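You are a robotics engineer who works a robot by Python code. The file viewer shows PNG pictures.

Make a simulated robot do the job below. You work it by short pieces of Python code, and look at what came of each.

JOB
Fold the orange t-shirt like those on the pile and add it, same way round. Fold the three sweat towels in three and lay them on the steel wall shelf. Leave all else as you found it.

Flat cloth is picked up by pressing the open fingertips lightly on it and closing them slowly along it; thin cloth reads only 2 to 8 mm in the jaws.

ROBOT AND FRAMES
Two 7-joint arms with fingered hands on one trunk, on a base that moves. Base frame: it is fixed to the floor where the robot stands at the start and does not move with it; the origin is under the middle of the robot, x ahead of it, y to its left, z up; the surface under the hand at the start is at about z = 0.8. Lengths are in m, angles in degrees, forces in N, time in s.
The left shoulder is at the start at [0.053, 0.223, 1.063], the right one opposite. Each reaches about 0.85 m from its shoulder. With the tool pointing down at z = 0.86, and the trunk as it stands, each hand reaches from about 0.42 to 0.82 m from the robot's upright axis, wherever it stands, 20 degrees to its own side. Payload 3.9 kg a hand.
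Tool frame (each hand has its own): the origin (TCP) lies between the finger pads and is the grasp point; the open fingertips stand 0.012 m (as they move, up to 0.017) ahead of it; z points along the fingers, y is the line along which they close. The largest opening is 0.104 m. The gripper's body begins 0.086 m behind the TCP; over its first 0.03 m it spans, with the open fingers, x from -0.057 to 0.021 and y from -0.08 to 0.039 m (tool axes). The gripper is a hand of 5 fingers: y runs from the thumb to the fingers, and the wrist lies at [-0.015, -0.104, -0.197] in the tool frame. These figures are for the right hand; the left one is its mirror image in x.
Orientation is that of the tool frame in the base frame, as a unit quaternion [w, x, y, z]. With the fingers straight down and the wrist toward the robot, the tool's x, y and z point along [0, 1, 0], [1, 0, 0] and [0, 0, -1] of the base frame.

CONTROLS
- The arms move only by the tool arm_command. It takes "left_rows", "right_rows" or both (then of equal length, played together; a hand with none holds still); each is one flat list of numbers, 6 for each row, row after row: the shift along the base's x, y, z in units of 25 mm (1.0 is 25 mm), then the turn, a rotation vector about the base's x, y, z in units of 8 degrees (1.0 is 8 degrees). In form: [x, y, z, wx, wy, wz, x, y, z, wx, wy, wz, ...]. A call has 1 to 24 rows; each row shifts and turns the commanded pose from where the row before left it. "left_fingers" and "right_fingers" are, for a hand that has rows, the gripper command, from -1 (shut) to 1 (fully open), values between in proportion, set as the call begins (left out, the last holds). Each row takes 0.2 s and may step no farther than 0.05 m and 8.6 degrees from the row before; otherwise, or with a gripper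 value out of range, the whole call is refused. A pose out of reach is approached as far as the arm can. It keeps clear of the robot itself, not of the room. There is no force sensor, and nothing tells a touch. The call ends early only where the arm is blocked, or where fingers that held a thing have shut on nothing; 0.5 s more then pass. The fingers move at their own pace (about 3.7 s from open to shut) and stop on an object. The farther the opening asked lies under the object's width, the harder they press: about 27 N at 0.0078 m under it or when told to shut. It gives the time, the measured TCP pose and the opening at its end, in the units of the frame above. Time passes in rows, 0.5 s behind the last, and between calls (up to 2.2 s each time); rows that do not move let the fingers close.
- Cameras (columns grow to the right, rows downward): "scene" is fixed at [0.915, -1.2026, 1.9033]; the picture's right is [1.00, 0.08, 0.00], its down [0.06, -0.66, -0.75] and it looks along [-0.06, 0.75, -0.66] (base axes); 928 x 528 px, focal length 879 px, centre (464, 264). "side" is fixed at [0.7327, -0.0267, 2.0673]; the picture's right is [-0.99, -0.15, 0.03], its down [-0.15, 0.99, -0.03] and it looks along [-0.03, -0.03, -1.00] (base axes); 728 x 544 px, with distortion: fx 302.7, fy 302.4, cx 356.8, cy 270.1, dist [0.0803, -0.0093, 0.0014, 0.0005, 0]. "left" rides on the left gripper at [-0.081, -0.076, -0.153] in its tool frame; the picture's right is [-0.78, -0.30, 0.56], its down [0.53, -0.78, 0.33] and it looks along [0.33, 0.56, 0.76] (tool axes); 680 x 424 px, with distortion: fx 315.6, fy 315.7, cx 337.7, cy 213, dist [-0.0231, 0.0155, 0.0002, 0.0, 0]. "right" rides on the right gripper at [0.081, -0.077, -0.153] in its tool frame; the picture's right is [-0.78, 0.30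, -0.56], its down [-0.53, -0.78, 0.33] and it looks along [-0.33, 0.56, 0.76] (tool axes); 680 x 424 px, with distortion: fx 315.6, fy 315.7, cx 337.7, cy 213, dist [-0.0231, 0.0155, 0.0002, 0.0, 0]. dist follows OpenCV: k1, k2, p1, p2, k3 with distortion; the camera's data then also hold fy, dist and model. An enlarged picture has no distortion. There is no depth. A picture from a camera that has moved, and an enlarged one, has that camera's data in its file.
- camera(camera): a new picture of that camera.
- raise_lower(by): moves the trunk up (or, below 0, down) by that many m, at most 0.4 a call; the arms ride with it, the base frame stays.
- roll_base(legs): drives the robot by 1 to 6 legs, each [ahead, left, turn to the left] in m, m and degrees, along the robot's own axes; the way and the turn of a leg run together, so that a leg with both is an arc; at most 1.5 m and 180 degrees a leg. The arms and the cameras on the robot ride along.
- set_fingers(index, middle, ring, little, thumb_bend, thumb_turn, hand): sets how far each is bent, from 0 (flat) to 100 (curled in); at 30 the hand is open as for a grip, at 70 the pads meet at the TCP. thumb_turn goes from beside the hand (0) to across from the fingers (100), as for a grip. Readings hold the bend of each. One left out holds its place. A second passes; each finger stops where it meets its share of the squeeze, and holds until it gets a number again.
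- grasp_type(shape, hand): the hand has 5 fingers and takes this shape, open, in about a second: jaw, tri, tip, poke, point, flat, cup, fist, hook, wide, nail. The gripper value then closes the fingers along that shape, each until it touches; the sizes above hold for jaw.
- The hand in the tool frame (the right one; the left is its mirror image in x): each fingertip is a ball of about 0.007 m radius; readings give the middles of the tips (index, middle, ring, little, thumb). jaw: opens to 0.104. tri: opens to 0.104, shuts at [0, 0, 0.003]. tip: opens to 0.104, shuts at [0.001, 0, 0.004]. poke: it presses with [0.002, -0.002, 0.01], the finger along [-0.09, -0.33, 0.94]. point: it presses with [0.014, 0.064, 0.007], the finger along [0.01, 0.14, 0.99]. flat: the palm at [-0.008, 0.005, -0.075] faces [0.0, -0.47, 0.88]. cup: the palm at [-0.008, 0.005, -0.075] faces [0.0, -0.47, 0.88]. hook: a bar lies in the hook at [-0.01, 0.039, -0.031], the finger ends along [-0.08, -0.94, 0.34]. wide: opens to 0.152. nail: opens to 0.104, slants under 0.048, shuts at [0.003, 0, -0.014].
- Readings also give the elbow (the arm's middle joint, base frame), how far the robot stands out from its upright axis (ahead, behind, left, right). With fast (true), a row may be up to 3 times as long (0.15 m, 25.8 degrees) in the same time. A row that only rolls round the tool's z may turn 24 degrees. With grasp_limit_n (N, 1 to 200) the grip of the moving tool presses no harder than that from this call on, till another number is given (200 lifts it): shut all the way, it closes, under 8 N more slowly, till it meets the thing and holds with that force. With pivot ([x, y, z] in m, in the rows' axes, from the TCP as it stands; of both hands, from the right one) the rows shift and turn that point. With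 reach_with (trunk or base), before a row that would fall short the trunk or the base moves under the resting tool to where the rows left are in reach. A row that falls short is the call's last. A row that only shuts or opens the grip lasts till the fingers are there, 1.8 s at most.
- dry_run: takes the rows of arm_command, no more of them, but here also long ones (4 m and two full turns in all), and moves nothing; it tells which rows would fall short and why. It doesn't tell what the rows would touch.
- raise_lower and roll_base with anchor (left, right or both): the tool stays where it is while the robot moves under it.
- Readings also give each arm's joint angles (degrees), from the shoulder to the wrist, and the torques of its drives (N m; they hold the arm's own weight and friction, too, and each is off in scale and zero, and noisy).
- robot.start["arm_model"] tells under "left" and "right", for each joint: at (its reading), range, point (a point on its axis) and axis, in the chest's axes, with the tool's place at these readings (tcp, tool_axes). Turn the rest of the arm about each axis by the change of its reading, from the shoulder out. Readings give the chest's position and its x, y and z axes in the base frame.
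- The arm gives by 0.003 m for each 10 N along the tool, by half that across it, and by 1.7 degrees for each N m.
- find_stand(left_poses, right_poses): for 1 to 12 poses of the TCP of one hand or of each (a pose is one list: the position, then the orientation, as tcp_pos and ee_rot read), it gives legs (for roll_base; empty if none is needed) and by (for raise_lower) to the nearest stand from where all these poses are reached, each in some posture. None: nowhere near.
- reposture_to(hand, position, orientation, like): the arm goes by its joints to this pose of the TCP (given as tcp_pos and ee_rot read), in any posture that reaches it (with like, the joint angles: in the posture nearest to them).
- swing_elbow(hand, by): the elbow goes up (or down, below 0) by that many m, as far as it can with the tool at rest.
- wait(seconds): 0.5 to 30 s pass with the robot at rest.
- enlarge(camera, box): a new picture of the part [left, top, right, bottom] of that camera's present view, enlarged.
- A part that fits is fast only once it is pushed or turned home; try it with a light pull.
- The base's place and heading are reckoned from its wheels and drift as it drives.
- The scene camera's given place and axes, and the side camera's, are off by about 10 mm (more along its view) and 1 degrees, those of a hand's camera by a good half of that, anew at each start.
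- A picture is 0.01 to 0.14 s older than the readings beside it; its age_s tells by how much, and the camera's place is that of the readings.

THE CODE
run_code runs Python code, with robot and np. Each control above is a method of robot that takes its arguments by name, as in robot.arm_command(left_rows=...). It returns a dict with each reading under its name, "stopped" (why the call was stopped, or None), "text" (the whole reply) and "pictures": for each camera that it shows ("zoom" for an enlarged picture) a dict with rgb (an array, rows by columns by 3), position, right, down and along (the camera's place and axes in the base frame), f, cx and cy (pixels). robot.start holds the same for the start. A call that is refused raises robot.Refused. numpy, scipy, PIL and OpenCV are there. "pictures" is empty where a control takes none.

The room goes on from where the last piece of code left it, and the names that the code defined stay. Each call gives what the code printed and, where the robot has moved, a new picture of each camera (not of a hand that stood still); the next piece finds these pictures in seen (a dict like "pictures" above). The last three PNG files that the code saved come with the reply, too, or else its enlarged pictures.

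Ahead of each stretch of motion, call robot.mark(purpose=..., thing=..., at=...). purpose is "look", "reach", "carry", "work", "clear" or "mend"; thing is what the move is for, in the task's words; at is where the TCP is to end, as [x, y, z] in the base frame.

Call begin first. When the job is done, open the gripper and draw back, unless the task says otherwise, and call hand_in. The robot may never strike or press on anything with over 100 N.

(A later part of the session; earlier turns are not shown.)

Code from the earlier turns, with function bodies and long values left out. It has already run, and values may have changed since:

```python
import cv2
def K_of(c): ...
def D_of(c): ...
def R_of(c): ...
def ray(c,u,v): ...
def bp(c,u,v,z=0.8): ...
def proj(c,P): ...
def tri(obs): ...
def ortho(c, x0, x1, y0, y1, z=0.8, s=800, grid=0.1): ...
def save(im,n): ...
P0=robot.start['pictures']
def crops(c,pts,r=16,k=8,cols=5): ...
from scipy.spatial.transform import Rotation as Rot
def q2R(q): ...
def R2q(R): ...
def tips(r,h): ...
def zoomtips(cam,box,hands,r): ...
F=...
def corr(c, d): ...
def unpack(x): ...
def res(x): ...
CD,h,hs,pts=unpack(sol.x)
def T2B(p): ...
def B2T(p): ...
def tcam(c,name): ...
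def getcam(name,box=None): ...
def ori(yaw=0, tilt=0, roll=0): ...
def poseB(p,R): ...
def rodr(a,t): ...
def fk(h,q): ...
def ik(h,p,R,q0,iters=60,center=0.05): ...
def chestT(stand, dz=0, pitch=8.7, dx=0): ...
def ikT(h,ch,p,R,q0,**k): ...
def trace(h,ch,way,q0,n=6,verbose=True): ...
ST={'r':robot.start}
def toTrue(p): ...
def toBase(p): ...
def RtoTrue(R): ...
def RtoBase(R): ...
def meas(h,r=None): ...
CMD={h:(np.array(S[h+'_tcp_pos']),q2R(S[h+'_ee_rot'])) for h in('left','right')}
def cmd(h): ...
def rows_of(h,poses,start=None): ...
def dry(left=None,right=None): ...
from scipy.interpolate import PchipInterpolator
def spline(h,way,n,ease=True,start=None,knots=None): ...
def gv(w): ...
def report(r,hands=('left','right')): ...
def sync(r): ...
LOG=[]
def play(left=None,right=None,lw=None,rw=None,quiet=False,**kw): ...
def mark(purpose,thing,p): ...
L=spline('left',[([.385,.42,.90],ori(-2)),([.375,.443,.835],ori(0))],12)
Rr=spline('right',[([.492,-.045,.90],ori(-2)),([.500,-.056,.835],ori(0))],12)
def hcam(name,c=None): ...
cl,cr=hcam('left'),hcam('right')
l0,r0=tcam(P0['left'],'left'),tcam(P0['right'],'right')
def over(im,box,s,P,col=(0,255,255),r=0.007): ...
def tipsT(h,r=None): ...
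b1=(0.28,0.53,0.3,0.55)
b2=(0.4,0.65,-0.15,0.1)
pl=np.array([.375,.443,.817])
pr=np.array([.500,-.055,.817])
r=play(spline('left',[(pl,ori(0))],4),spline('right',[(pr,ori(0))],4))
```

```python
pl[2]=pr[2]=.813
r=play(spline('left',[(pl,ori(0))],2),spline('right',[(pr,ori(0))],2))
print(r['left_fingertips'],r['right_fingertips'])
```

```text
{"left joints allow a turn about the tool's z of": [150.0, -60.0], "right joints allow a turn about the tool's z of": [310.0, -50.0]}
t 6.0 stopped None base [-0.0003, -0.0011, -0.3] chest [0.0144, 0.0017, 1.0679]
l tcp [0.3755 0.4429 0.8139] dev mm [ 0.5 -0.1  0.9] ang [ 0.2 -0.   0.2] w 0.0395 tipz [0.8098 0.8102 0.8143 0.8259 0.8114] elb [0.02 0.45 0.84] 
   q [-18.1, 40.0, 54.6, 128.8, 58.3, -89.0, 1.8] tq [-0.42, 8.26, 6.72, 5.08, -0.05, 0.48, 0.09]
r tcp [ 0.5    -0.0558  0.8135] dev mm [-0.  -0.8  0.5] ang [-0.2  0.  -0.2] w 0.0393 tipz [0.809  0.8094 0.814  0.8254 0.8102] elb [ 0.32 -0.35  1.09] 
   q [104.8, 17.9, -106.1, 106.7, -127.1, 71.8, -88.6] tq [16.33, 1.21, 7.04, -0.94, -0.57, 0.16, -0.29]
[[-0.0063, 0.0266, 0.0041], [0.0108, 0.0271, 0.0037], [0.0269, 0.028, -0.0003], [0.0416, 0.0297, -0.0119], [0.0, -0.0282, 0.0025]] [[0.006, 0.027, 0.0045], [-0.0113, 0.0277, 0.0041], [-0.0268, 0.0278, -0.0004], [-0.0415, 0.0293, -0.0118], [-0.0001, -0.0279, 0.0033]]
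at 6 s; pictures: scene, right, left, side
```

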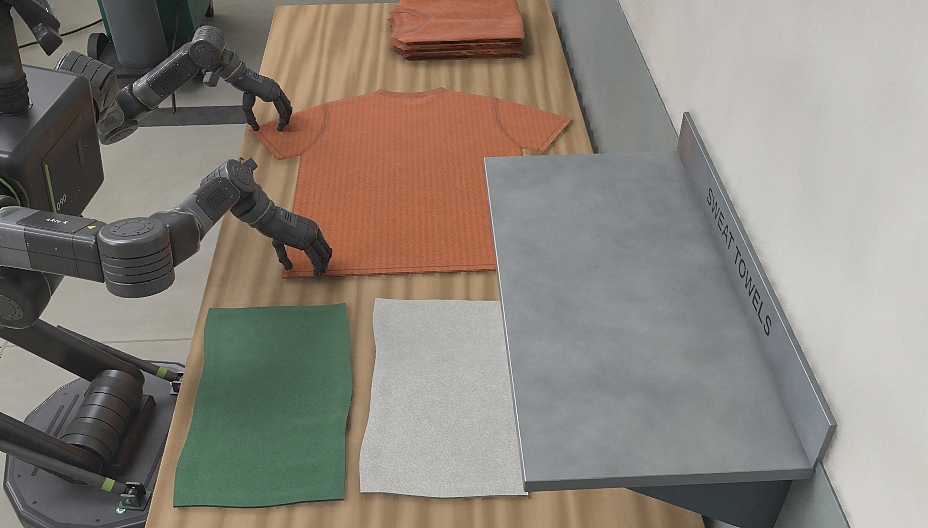

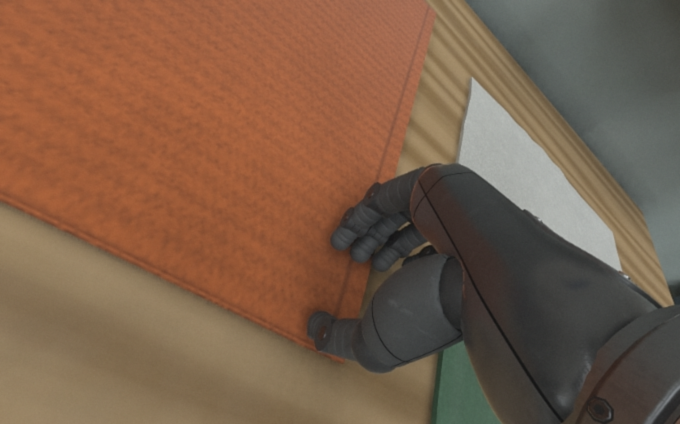

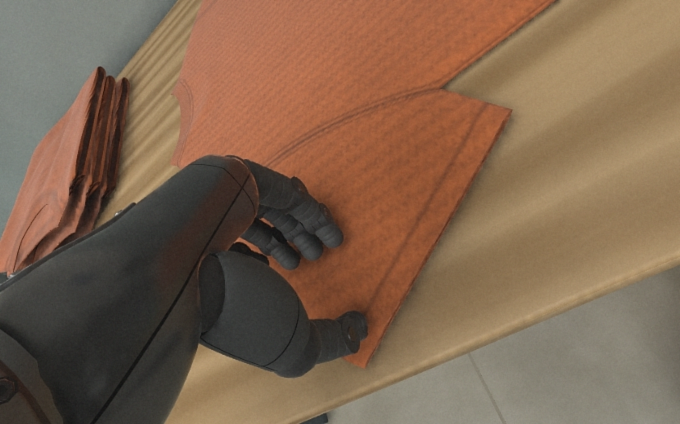

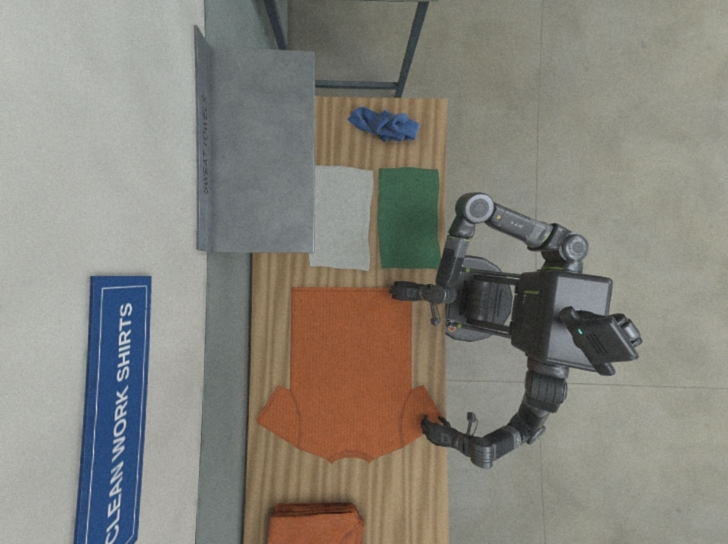

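```python
def closepath(p,R,shift,z,n=7,hold=3):
    p=np.array(p,float);out=[]
    for i in range(1,n+1):
        q=p+np.array(shift)*i/n;q[2]=z;out.append((q,R))
    return out+[out[-1]]*hold
mark('work','pinch the near side of the orange t-shirt',[.391,.443,.811])
r=play(closepath(pl,ori(0,1),[.016,0,0],.811),closepath(pr,ori(0,1),[.016,0,0],.811),0,0)
print(r['left_fingertips'],r['right_fingertips'])
a=robot.enlarge(camera='left',box=[220,180,460,380])['pictures']['zoom']['rgb'];b=robot.enlarge(camera='right',box=[220,180,460,380])['pictures']['zoom']['rgb']
save(np.hstack([a,b]),'a.png')
```

```text
{"left joints allow a turn about the tool's z of": [200.0, -60.0], "right joints allow a turn about the tool's z of": [310.0, -50.0]}
t 8.5 stopped None base [-0.0003, -0.0011, -0.3] chest [0.0139, 0.0011, 1.0679]
l tcp [0.3911 0.4416 0.8138] dev mm [ 0.1 -1.4  2.8] ang [ 0.1 -0.1  0.2] w 0.0 tipz [0.81   0.8106 0.8124 0.8257 0.81  ] elb [0.03 0.45 0.84] 
   q [-16.3, 41.2, 52.0, 127.2, 57.2, -87.4, 2.6] tq [-0.62, 7.75, 4.81, 3.68, -0.37, 0.38, -0.04]
r tcp [ 0.5159 -0.0553  0.8126] dev mm [-0.1 -0.3  1.6] ang [-0.2 -0.1 -0.2] w 0.0 tipz [0.8088 0.8097 0.8116 0.8247 0.8114] elb [ 0.32 -0.35  1.09] 
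   q [104.4, 17.0, -106.3, 103.7, -127.9, 70.4, -90.0] tq [15.85, 2.33, 6.04, -0.99, -0.45, 0.08, -0.24]
[[-0.0071, 0.0034, 0.0039], [0.0117, 0.0036, 0.0033], [0.0274, -0.0003, 0.0014], [0.0418, 0.0014, -0.0118], [0.0005, -0.0076, 0.0036]] [[0.0066, 0.0022, 0.0038], [-0.0114, 0.0012, 0.003], [-0.0269, 0.0001, 0.0011], [-0.0425, 0.0022, -0.0119], [-0.0021, 0.0012, 0.0012]]
at 9 s; pictures: scene, right, left, side, a.png
```

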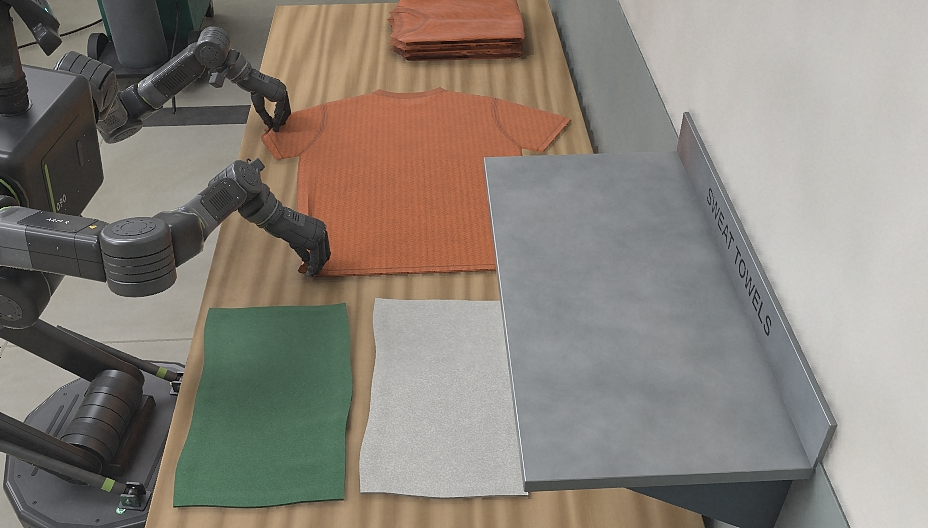

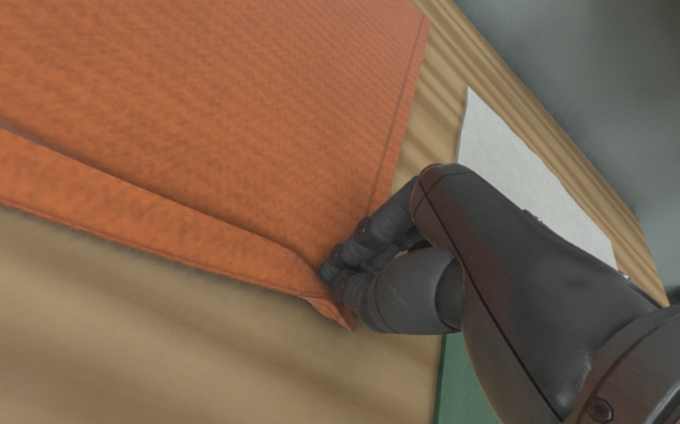

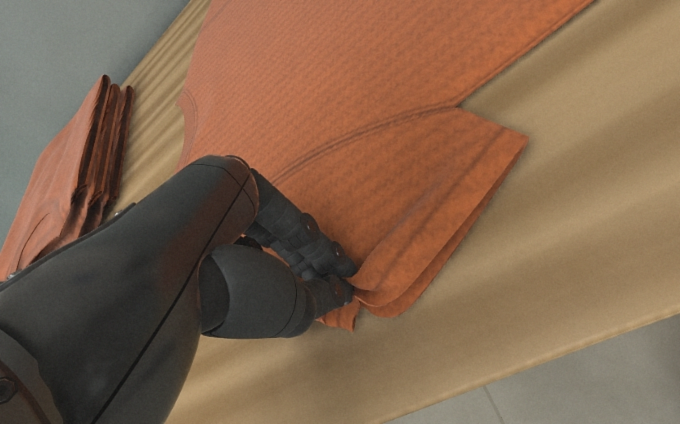

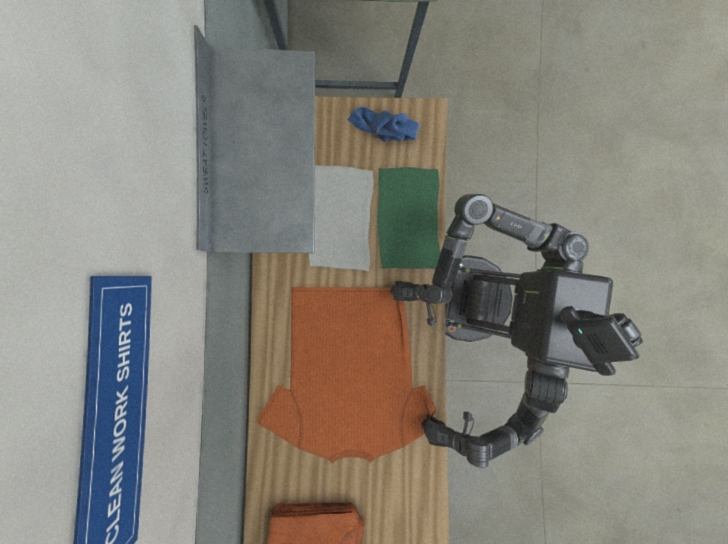

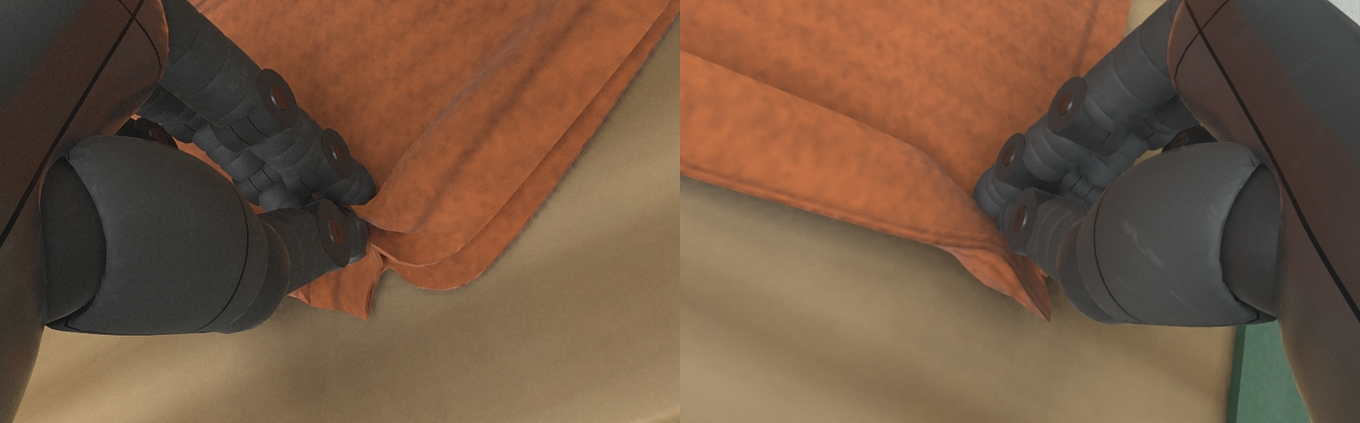

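```python
mark('work','fold the near side of the orange t-shirt in',[.77,.443,.83])
r=play(spline('left',[([.392,.443,.83],ori(0)),([.405,.443,.86],ori(0))],5),spline('right',[([.516,-.055,.826],ori(0)),([.520,-.055,.845],ori(0))],5))
print(r['left_fingertips'],r['right_fingertips'])
def handzoom(box=(220,180,460,380),n='a.png'):
    a=robot.enlarge(camera='left',box=list(box))['pictures']['zoom']['rgb'];b=robot.enlarge(camera='right',box=list(box))['pictures']['zoom']['rgb']
    save(np.hstack([a,b]),n)
handzoom()
```

```text
{"left joints allow a turn about the tool's z of": [130.0, -140.0], "right joints allow a turn about the tool's z of": [140.0, -50.0]}
t 10.2 stopped None base [-0.0003, -0.0011, -0.3] chest [0.0148, 0.002, 1.0678]
l tcp [0.4058 0.4424 0.8606] dev mm [ 0.8 -0.6  0.6] ang [-0.  -0.2  0.2] w 0.0 tipz [0.8563 0.8573 0.8592 0.8724 0.8572] elb [0.06 0.48 0.87] 
   q [-12.0, 49.7, 52.8, 125.7, 61.9, -93.1, 7.9] tq [1.6, 9.78, 7.19, 4.04, -0.19, 0.78, 0.01]
r tcp [ 0.5208 -0.0551  0.8452] dev mm [ 0.8 -0.1  0.2] ang [ 0.2 -0.1 -0.2] w 0.0 tipz [0.8404 0.8418 0.8441 0.8568 0.8449] elb [ 0.32 -0.35  1.11] 
   q [107.5, 17.7, -103.6, 103.0, -122.3, 71.3, -93.6] tq [17.47, 1.07, 8.05, -1.24, -0.77, -0.01, -0.19]
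[[-0.0069, 0.004, 0.0043], [0.0117, 0.0036, 0.0033], [0.0274, -0.0003, 0.0014], [0.0418, 0.0014, -0.0118], [0.001, -0.0062, 0.0034]] [[0.007, 0.0058, 0.0048], [-0.0107, 0.0021, 0.0034], [-0.0272, 0.0036, 0.001], [-0.0416, 0.0062, -0.0118], [-0.0015, 0.0008, 0.0003]]
at 10 s; pictures: scene, right, left, side, a.png
```

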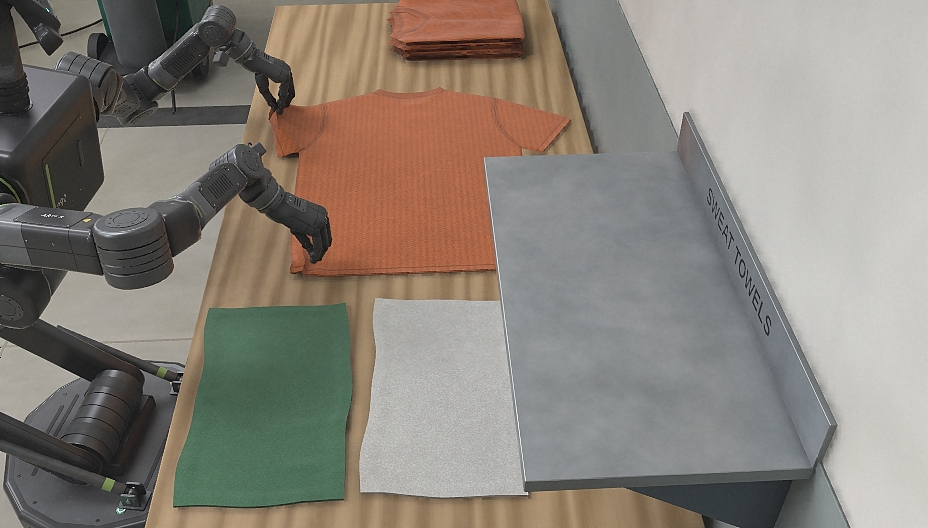

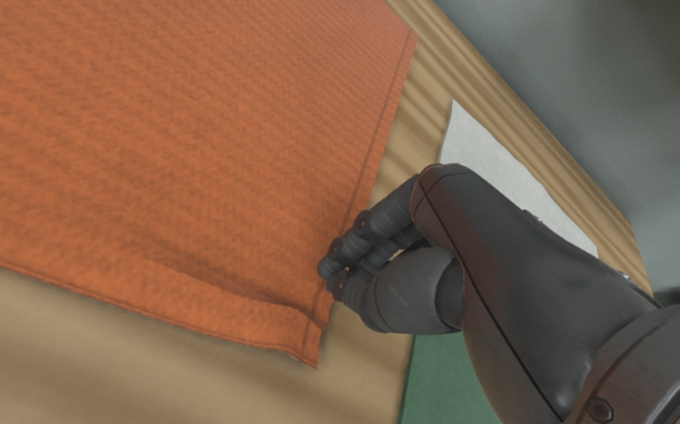

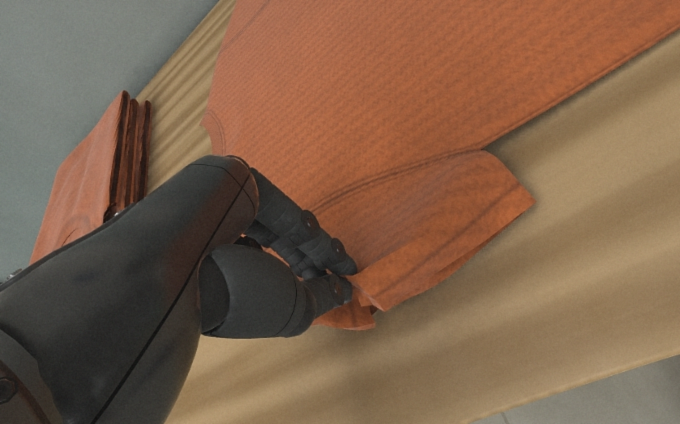

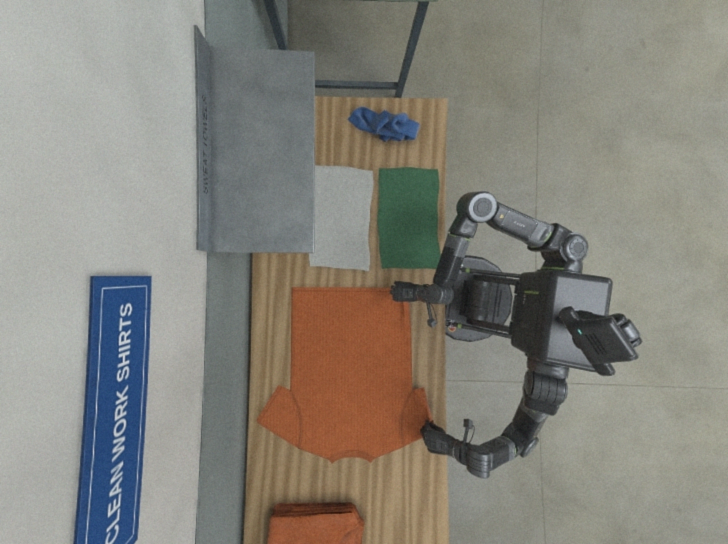

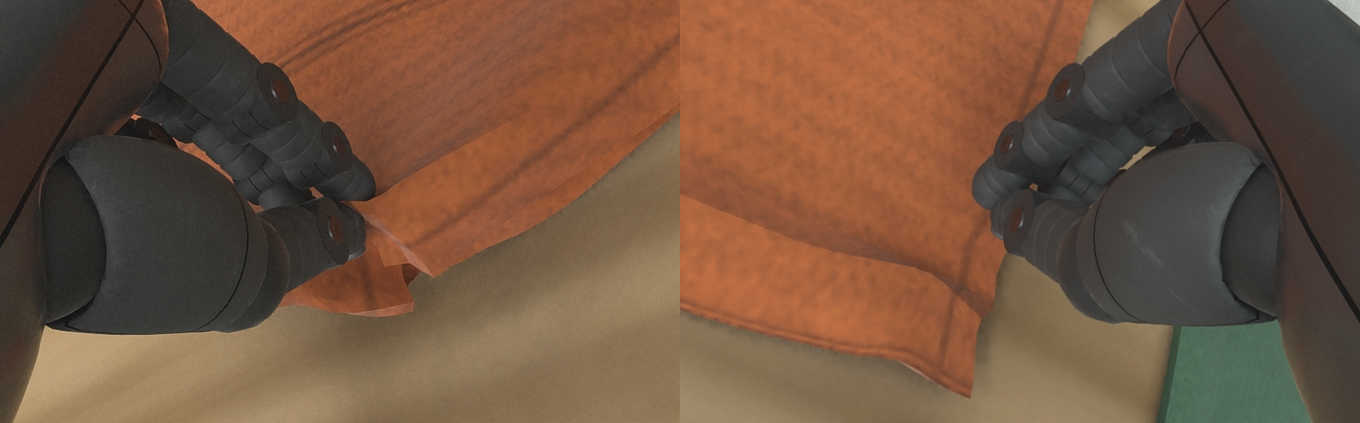

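```python
cr=hcam('right');b2=(0.4,0.65,-0.15,0.1)
save(over(ortho(cr,*b2,z=.805,s=2400,grid=.05),b2,2400,tipsT('right')),'a.png')
print(LOG[-2]);print(ST['r']['right_bend'],ST['r']['left_bend'])
```

```text
time_s: 8.5
left_tcp_pos: [0.3239, 0.493, 0.8138]
left_ee_rot: [0.006, 0.653, 0.757, 0.008]
left_gripper_width: 0.0
left_shape: jaw
left_bend: [69.0, 71.0, 72.0, 72.0, 70.0, 100.0]
left_fingertips: [[-0.0071, 0.0034, 0.0039], [0.0117, 0.0036, 0.0033], [0.0274, -0.0003, 0.0014], [0.0418, 0.0014, -0.0118], [0.0005, -0.0076, 0.0036]]
left_joint angles: [-16.3, 41.2, 52.0, 127.2, 57.2, -87.4, 2.6]
left_joint torques: [-0.62, 7.75, 4.81, 3.68, -0.37, 0.38, -0.04]
left_elbow: [-0.035, 0.451, 0.843]
right_tcp_pos: [0.5185, 0.019, 0.8126]
right_ee_rot: [0.008, 0.656, 0.755, 0.006]
right_gripper_width: 0.0
right_shape: jaw
right_bend: [69.0, 72.0, 72.0, 72.0, 70.0, 100.0]
right_fingertips: [[0.0066, 0.0022, 0.0038], [-0.0114, 0.0012, 0.003], [-0.0269, 0.0001, 0.0011], [-0.0425, 0.0022, -0.0119], [-0.0021, 0.0012, 0.0012]]
right_joint angles: [104.4, 17.0, -106.3, 103.7, -127.9, 70.4, -90.0]
right_joint torques: [15.85, 2.33, 6.04, -0.99, -0.45, 0.08, -0.24]
right_elbow: [0.371, -0.301, 1.088]
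left joints allow a turn about the tool's z of: [200.0, -60.0]
right joints allow a turn about the tool's z of: [310.0, -50.0]
trunk travel left (down, up): [-0.186, 0.205]
robot x, y, heading: [-0.0003, -0.0011, -0.3]
stands out: [0.56, 0.42, 0.56, 0.36]
chest position: [0.0139, 0.0011, 1.0679]
chest axes: [[0.9885, -0.0002, -0.1514], [0.0001, 1.0, -0.001], [0.1514, 0.001, 0.9885]]
[69.0, 71.0, 71.0, 71.0, 70.0, 100.0] [69.0, 71.0, 72.0, 72.0, 70.0, 100.0]
at 10 s; pictures: a.png
```

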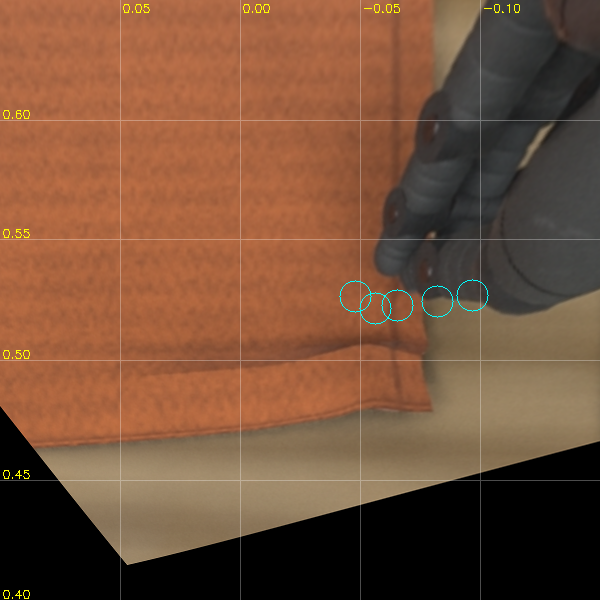

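```python
mark('mend','near hem corner of the orange t-shirt',[.524,-.045,.812])
pr=np.array([.524,-.045,.8125])
path=spline('right',[([.524,-.045,.840],ori(0,1))],8)
path+=spline('right',[(pr,ori(0,1))],5,start=path[-1])
r=play(None,path,rw=0.06)
print(r['right_fingertips'])
r=play(None,closepath(pr,ori(0,1),[.012,0,0],.812,n=16,hold=8),rw=0,grasp_limit_n=7)
print(r['right_fingertips'],r['right_bend'])
handzoom()
```

```text
{"right joints allow a turn about the tool's z of": [130.0, -50.0]}
t 13.4 stopped None base [-0.0003, -0.0011, -0.3] chest [0.0146, 0.002, 1.0679]
r tcp [ 0.5244 -0.046   0.813 ] dev mm [ 0.4 -1.   0.5] ang [ 0.  -0.1 -0.1] w 0.0588 tipz [0.8104 0.8106 0.8135 0.8256 0.8103] elb [ 0.33 -0.34  1.09] 
   q [104.1, 15.4, -105.8, 101.1, -127.2, 69.9, -90.9] tq [16.75, 1.72, 7.22, -1.38, -0.49, 0.06, -0.41]
[[0.0058, 0.0368, 0.0033], [-0.0101, 0.0375, 0.0031], [-0.0278, 0.0366, 0.0002], [-0.042, 0.04, -0.0119], [0.0001, -0.0376, 0.002]]
{"right joints allow a turn about the tool's z of": [120.0, -50.0]}
t 21.4 stopped None base [-0.0003, -0.0011, -0.3] chest [0.0141, 0.002, 1.0679]
r tcp [ 0.5345 -0.0458  0.8137] dev mm [-1.5 -0.8  1.7] ang [ 0.  -0.1 -0.1] w 0.0 tipz [0.8084 0.81   0.8129 0.826  0.809 ] elb [ 0.33 -0.34  1.09] 
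   q [103.9, 14.9, -105.6, 98.7, -126.5, 68.9, -92.6] tq [15.76, 1.01, 6.32, -1.34, -0.68, 0.11, -0.26]
[[0.006, 0.0053, 0.0054], [-0.011, 0.005, 0.0038], [-0.0276, 0.0001, 0.0008], [-0.0419, 0.0011, -0.0123], [0.0002, -0.0101, 0.0045]] [70.0, 70.0, 72.0, 72.0, 70.0, 100.0]
at 21 s; pictures: scene, right, side, a.png
```

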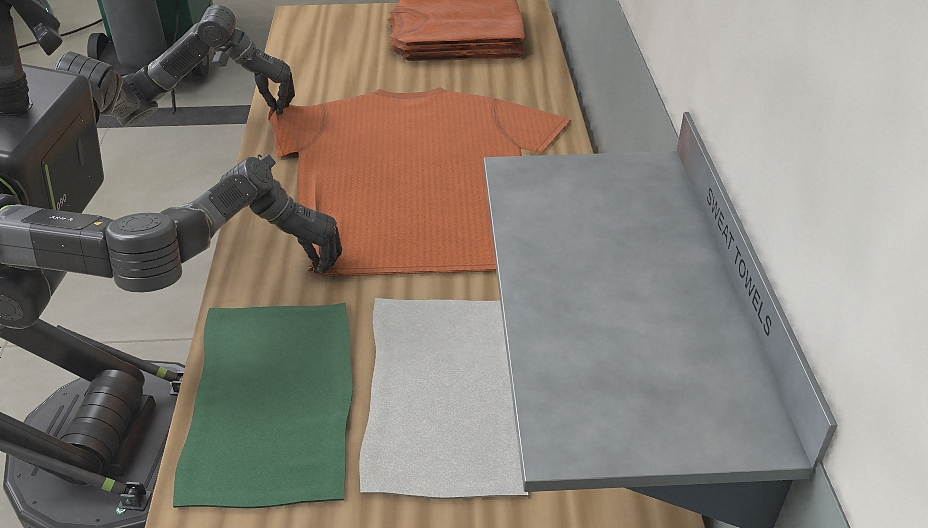

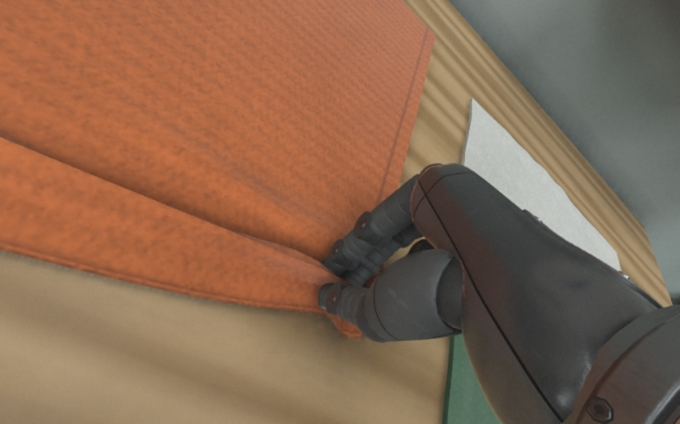

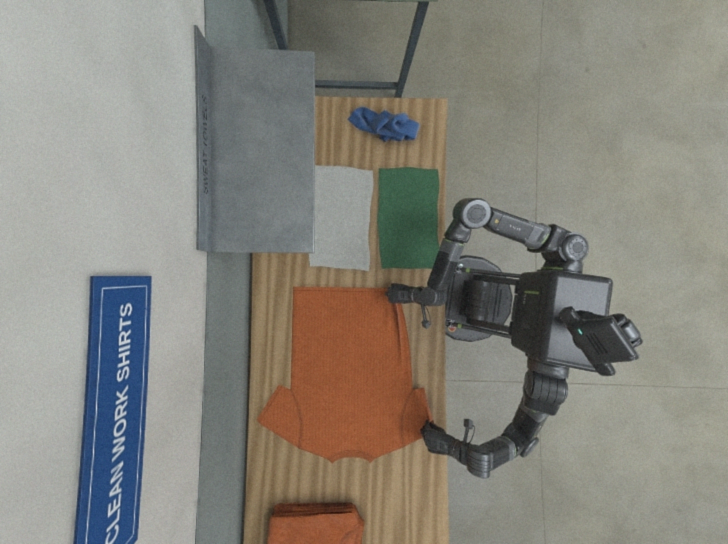

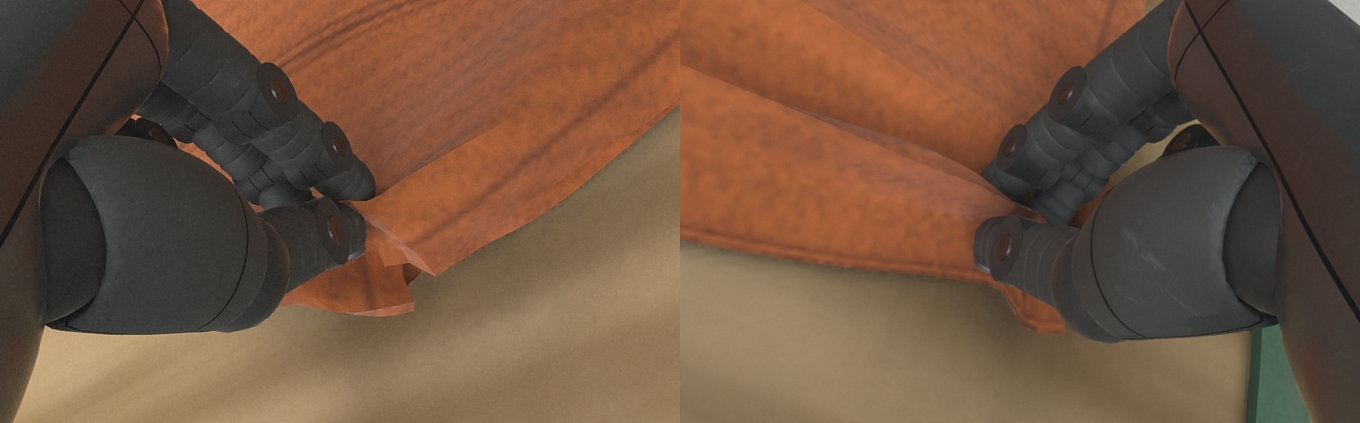

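```python
mark('work','fold the near side of the orange t-shirt in',[.75,.443,.832])
L=spline('left',[([.47,.443,.905],ori(0)),([.57,.443,.925],ori(0)),([.68,.443,.89],ori(0)),([.748,.443,.835],ori(0,-2))],18)
Rr=spline('right',[([.538,-.045,.83],ori(0,-3)),([.565,-.045,.845],ori(0,-12)),([.605,-.045,.832],ori(0,-25))],18)
dry(L,Rr)
r=play(L,Rr)
handzoom(box=(120,100,560,400))
```

```text
every row is in reach
left fingertips at the last pose, as now bent (base frame): [[0.682, 0.538, 0.83], [0.679, 0.557, 0.831], [0.673, 0.571, 0.834], [0.673, 0.586, 0.847], [0.671, 0.545, 0.833]]
right fingertips at the last pose, as now bent (base frame): [[0.607, 0.047, 0.825], [0.61, 0.031, 0.826], [0.609, 0.013, 0.831], [0.617, 0.0, 0.842], [0.594, 0.04, 0.832]]
{"left joints allow a turn about the tool's z of": [0.0, -40.0], "right joints allow a turn about the tool's z of": [40.0, -20.0]}
t 26.1 stopped None base [-0.0003, -0.0011, -0.3] chest [0.017, 0.0024, 1.0688]
l tcp [0.7489 0.4417 0.835 ] dev mm [ 0.9 -1.3  0. ] ang [ 0.2 -0.1  0.1] w 0.0 tipz [0.8305 0.8316 0.8337 0.8469 0.8318] elb [0.37 0.37 1.12] 
   q [-65.2, 141.9, 18.2, 35.0, 163.9, -37.9, -22.3] tq [16.51, 2.78, 3.06, -7.41, 0.08, 0.7, 0.09]
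r tcp [ 0.6058 -0.0459  0.8317] dev mm [ 0.8 -0.9 -0.3] ang [-0.  -0.1 -0.1] w 0.0 tipz [0.8246 0.8263 0.8309 0.8424 0.8316] elb [ 0.35 -0.24  1.07] 
   q [100.7, -2.0, -96.5, 47.2, -92.2, 77.3, -138.1] tq [20.41, 1.27, 6.14, -0.99, -0.24, -0.19, -0.22]
at 26 s; pictures: scene, right, left, side, a.png
```

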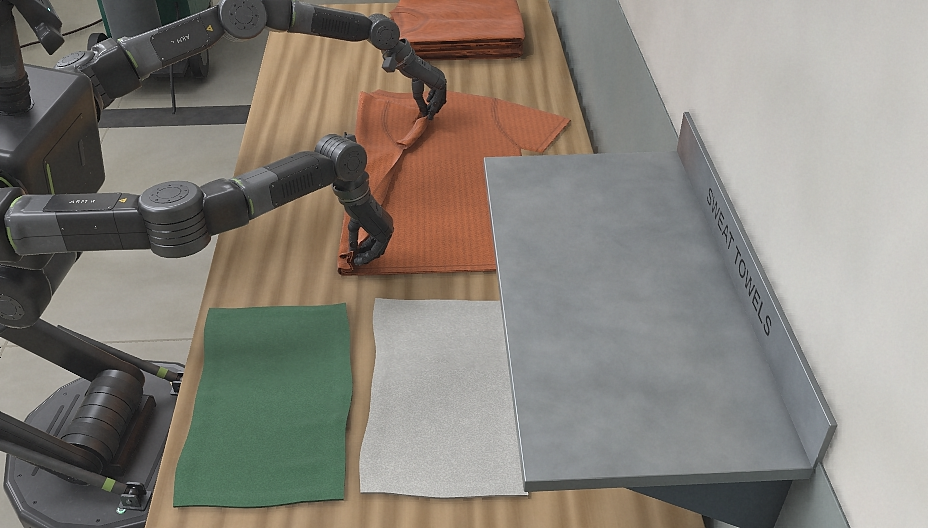

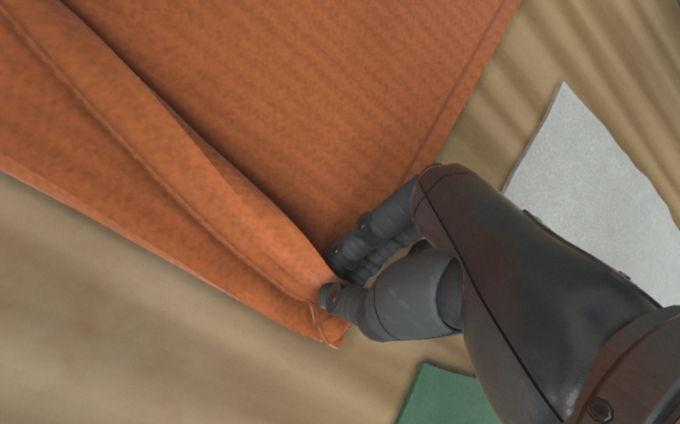

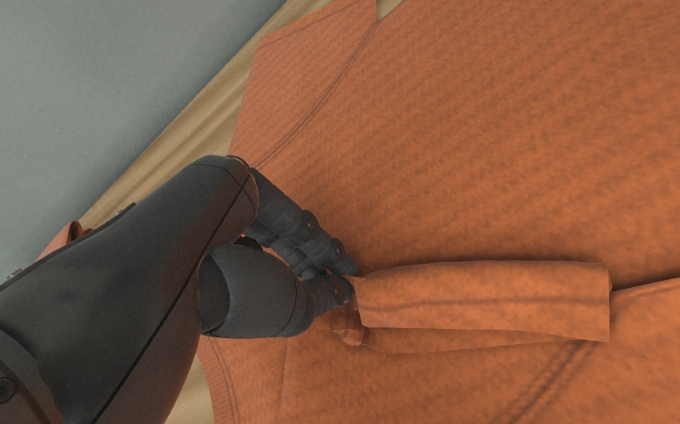

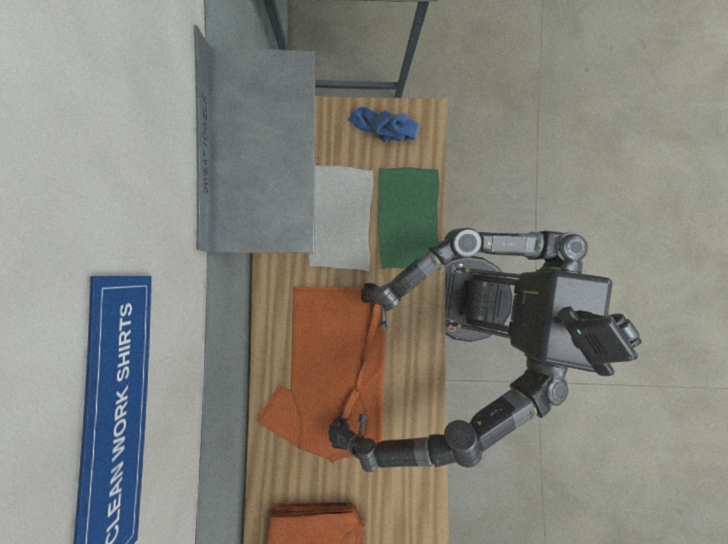

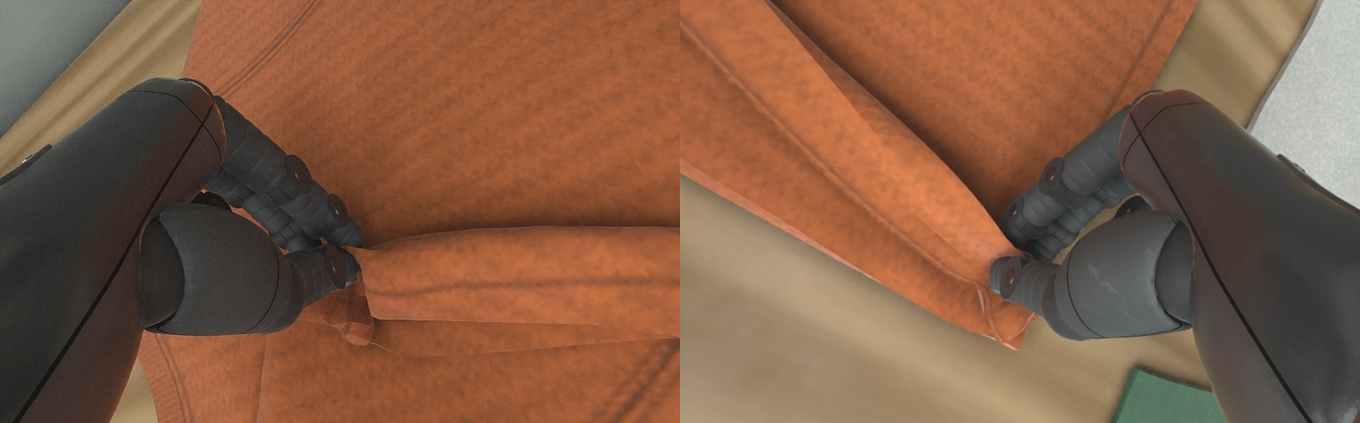

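```python
def sidebox(u0,u1,v0,v1,name='side',z=.805):
    c=tcam(P0[name],name);uv=proj(c,[[u0,v0,z],[u0,v1,z],[u1,v0,z],[u1,v1,z]]);H,W=c['rgb'].shape[:2]
    return [int(max(0,uv[:,0].min()-3)),int(max(0,uv[:,1].min()-3)),int(min(W,uv[:,0].max()+3)),int(min(H,uv[:,1].max()+3))]
def top(u0,u1,v0,v1,name='side',z=.805,s=1400,n='a.png',grid=.05):
    c=getcam(name,sidebox(u0,u1,v0,v1,name,z));im=ortho(c,u0,u1,v0,v1,z=z,s=s,grid=grid);save(im,n);return c
top(.45,1.12,-.15,.7);top(.45,1.12,-.15,.7,'scene',n='b.png')
save(robot.enlarge(camera='scene',box=[310,70,490,290])['pictures']['zoom']['rgb'],'c.png')
```

```text
at 26 s; pictures: a.png, b.png, c.png
```

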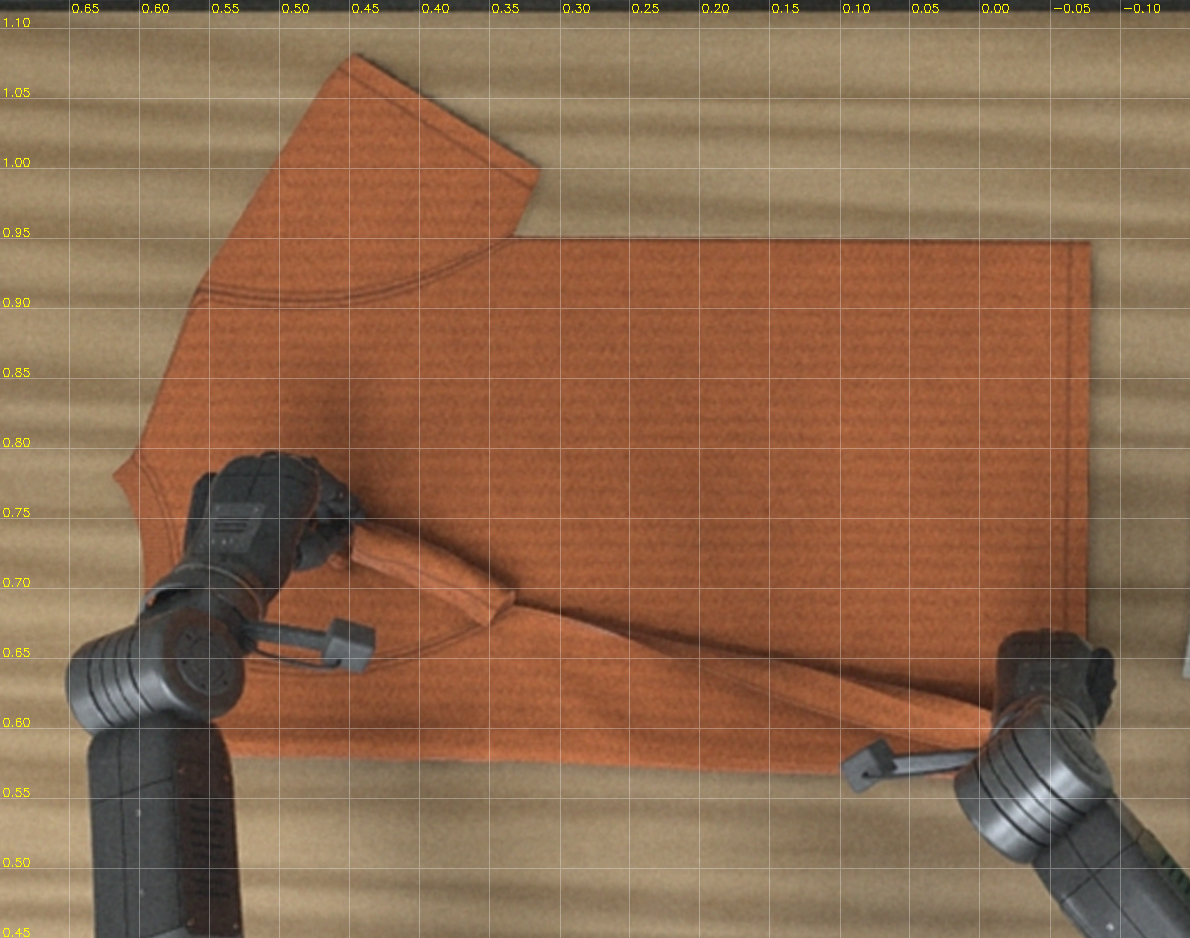

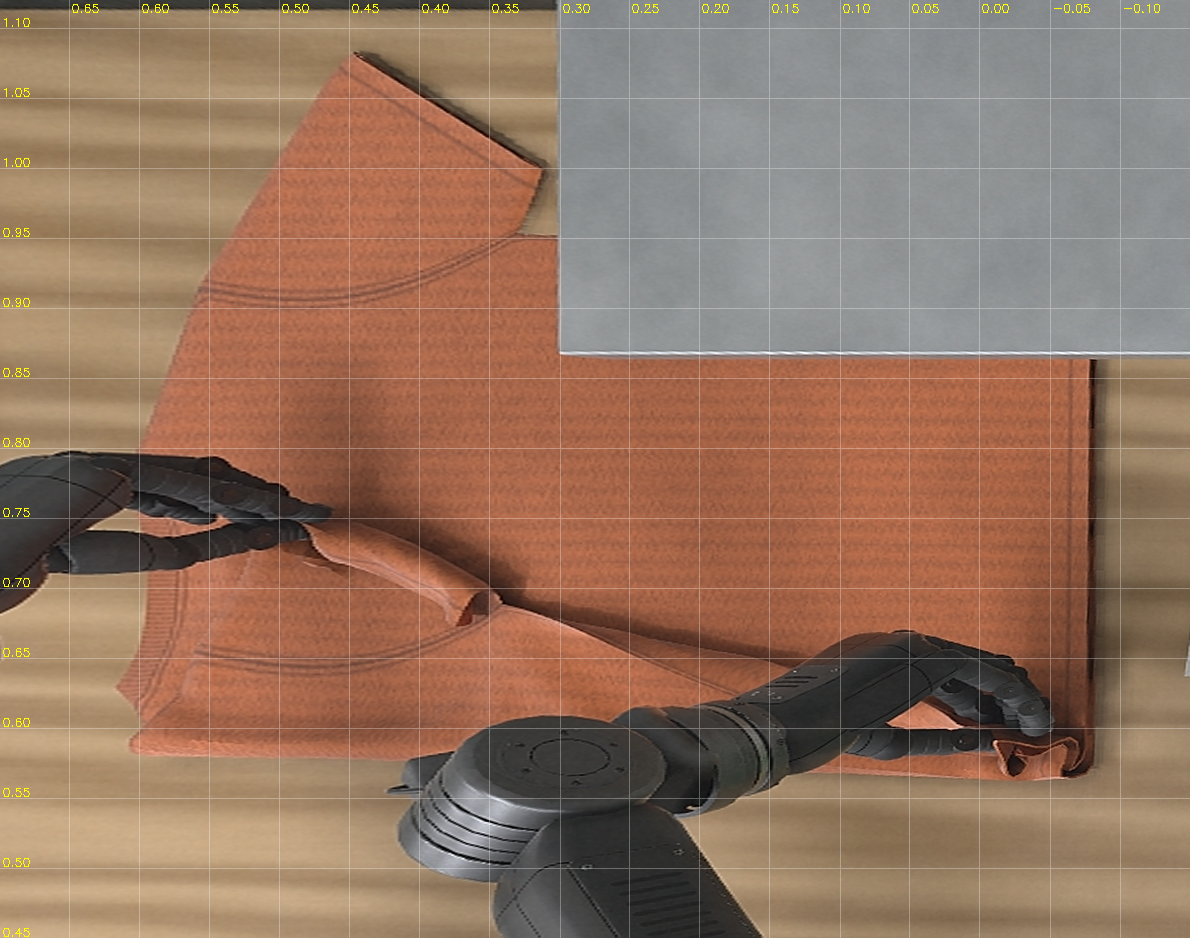

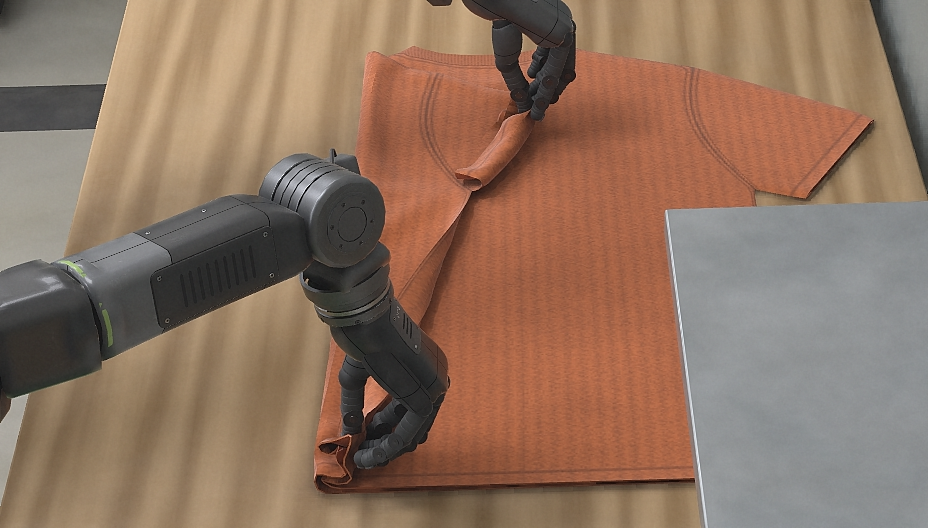

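```python
Rr=spline('right',[([.630,-.045,.832],ori(0,-22))],4)
dry(None,Rr)
r=play(None,Rr,quiet=True)
mark('clear','near flap of the orange t-shirt',[.69,-.045,.88])
Rr=spline('right',[([.655,-.045,.830],ori(0,-14)),([.685,-.045,.838],ori(0,-6)),([.70,-.045,.88],ori(0,0))],14,ease=False,knots=[0,.4,.7,1])
L=spline('left',[([.762,.443,.835],ori(0,2)),([.775,.443,.845],ori(0,7)),([.775,.443,.89],ori(0,10))],14,ease=False,knots=[0,.4,.7,1])
d=dry(L,Rr)
if 'every row' in d['text']:
    r=play(L,Rr,0.06,0.06,grasp_limit_n=10)
top(.45,1.12,-.15,.7)
save(robot.enlarge(camera='scene',box=[310,70,490,290])['pictures']['zoom']['rgb'],'c.png')
```

```text
every row is in reach
right fingertips at the last pose, as now bent (base frame): [[0.632, 0.051, 0.825], [0.634, 0.034, 0.827], [0.634, 0.017, 0.831], [0.641, 0.004, 0.843], [0.62, 0.043, 0.831]]
{"right joints allow a turn about the tool's z of": [30.0, -20.0]}
left hand would fall short: row 7 (row 7: joint 1, 5 at its end (1 is at the shoulder); short by 0.006 m and 1.0 degrees; another posture of the arm reaches the last pose; with reach_with the robot looks for a place from which the rows are in reach)
left fingertips at the last pose, as now bent (base frame): [[0.71, 0.542, 0.886], [0.706, 0.561, 0.887], [0.7, 0.575, 0.889], [0.697, 0.59, 0.902], [0.699, 0.549, 0.886]]
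right fingertips at the last pose, as now bent (base frame): [[0.703, 0.061, 0.875], [0.705, 0.044, 0.876], [0.703, 0.027, 0.879], [0.706, 0.013, 0.892], [0.69, 0.053, 0.876]]
at 28 s; pictures: scene, right, side, a.png, c.png
```

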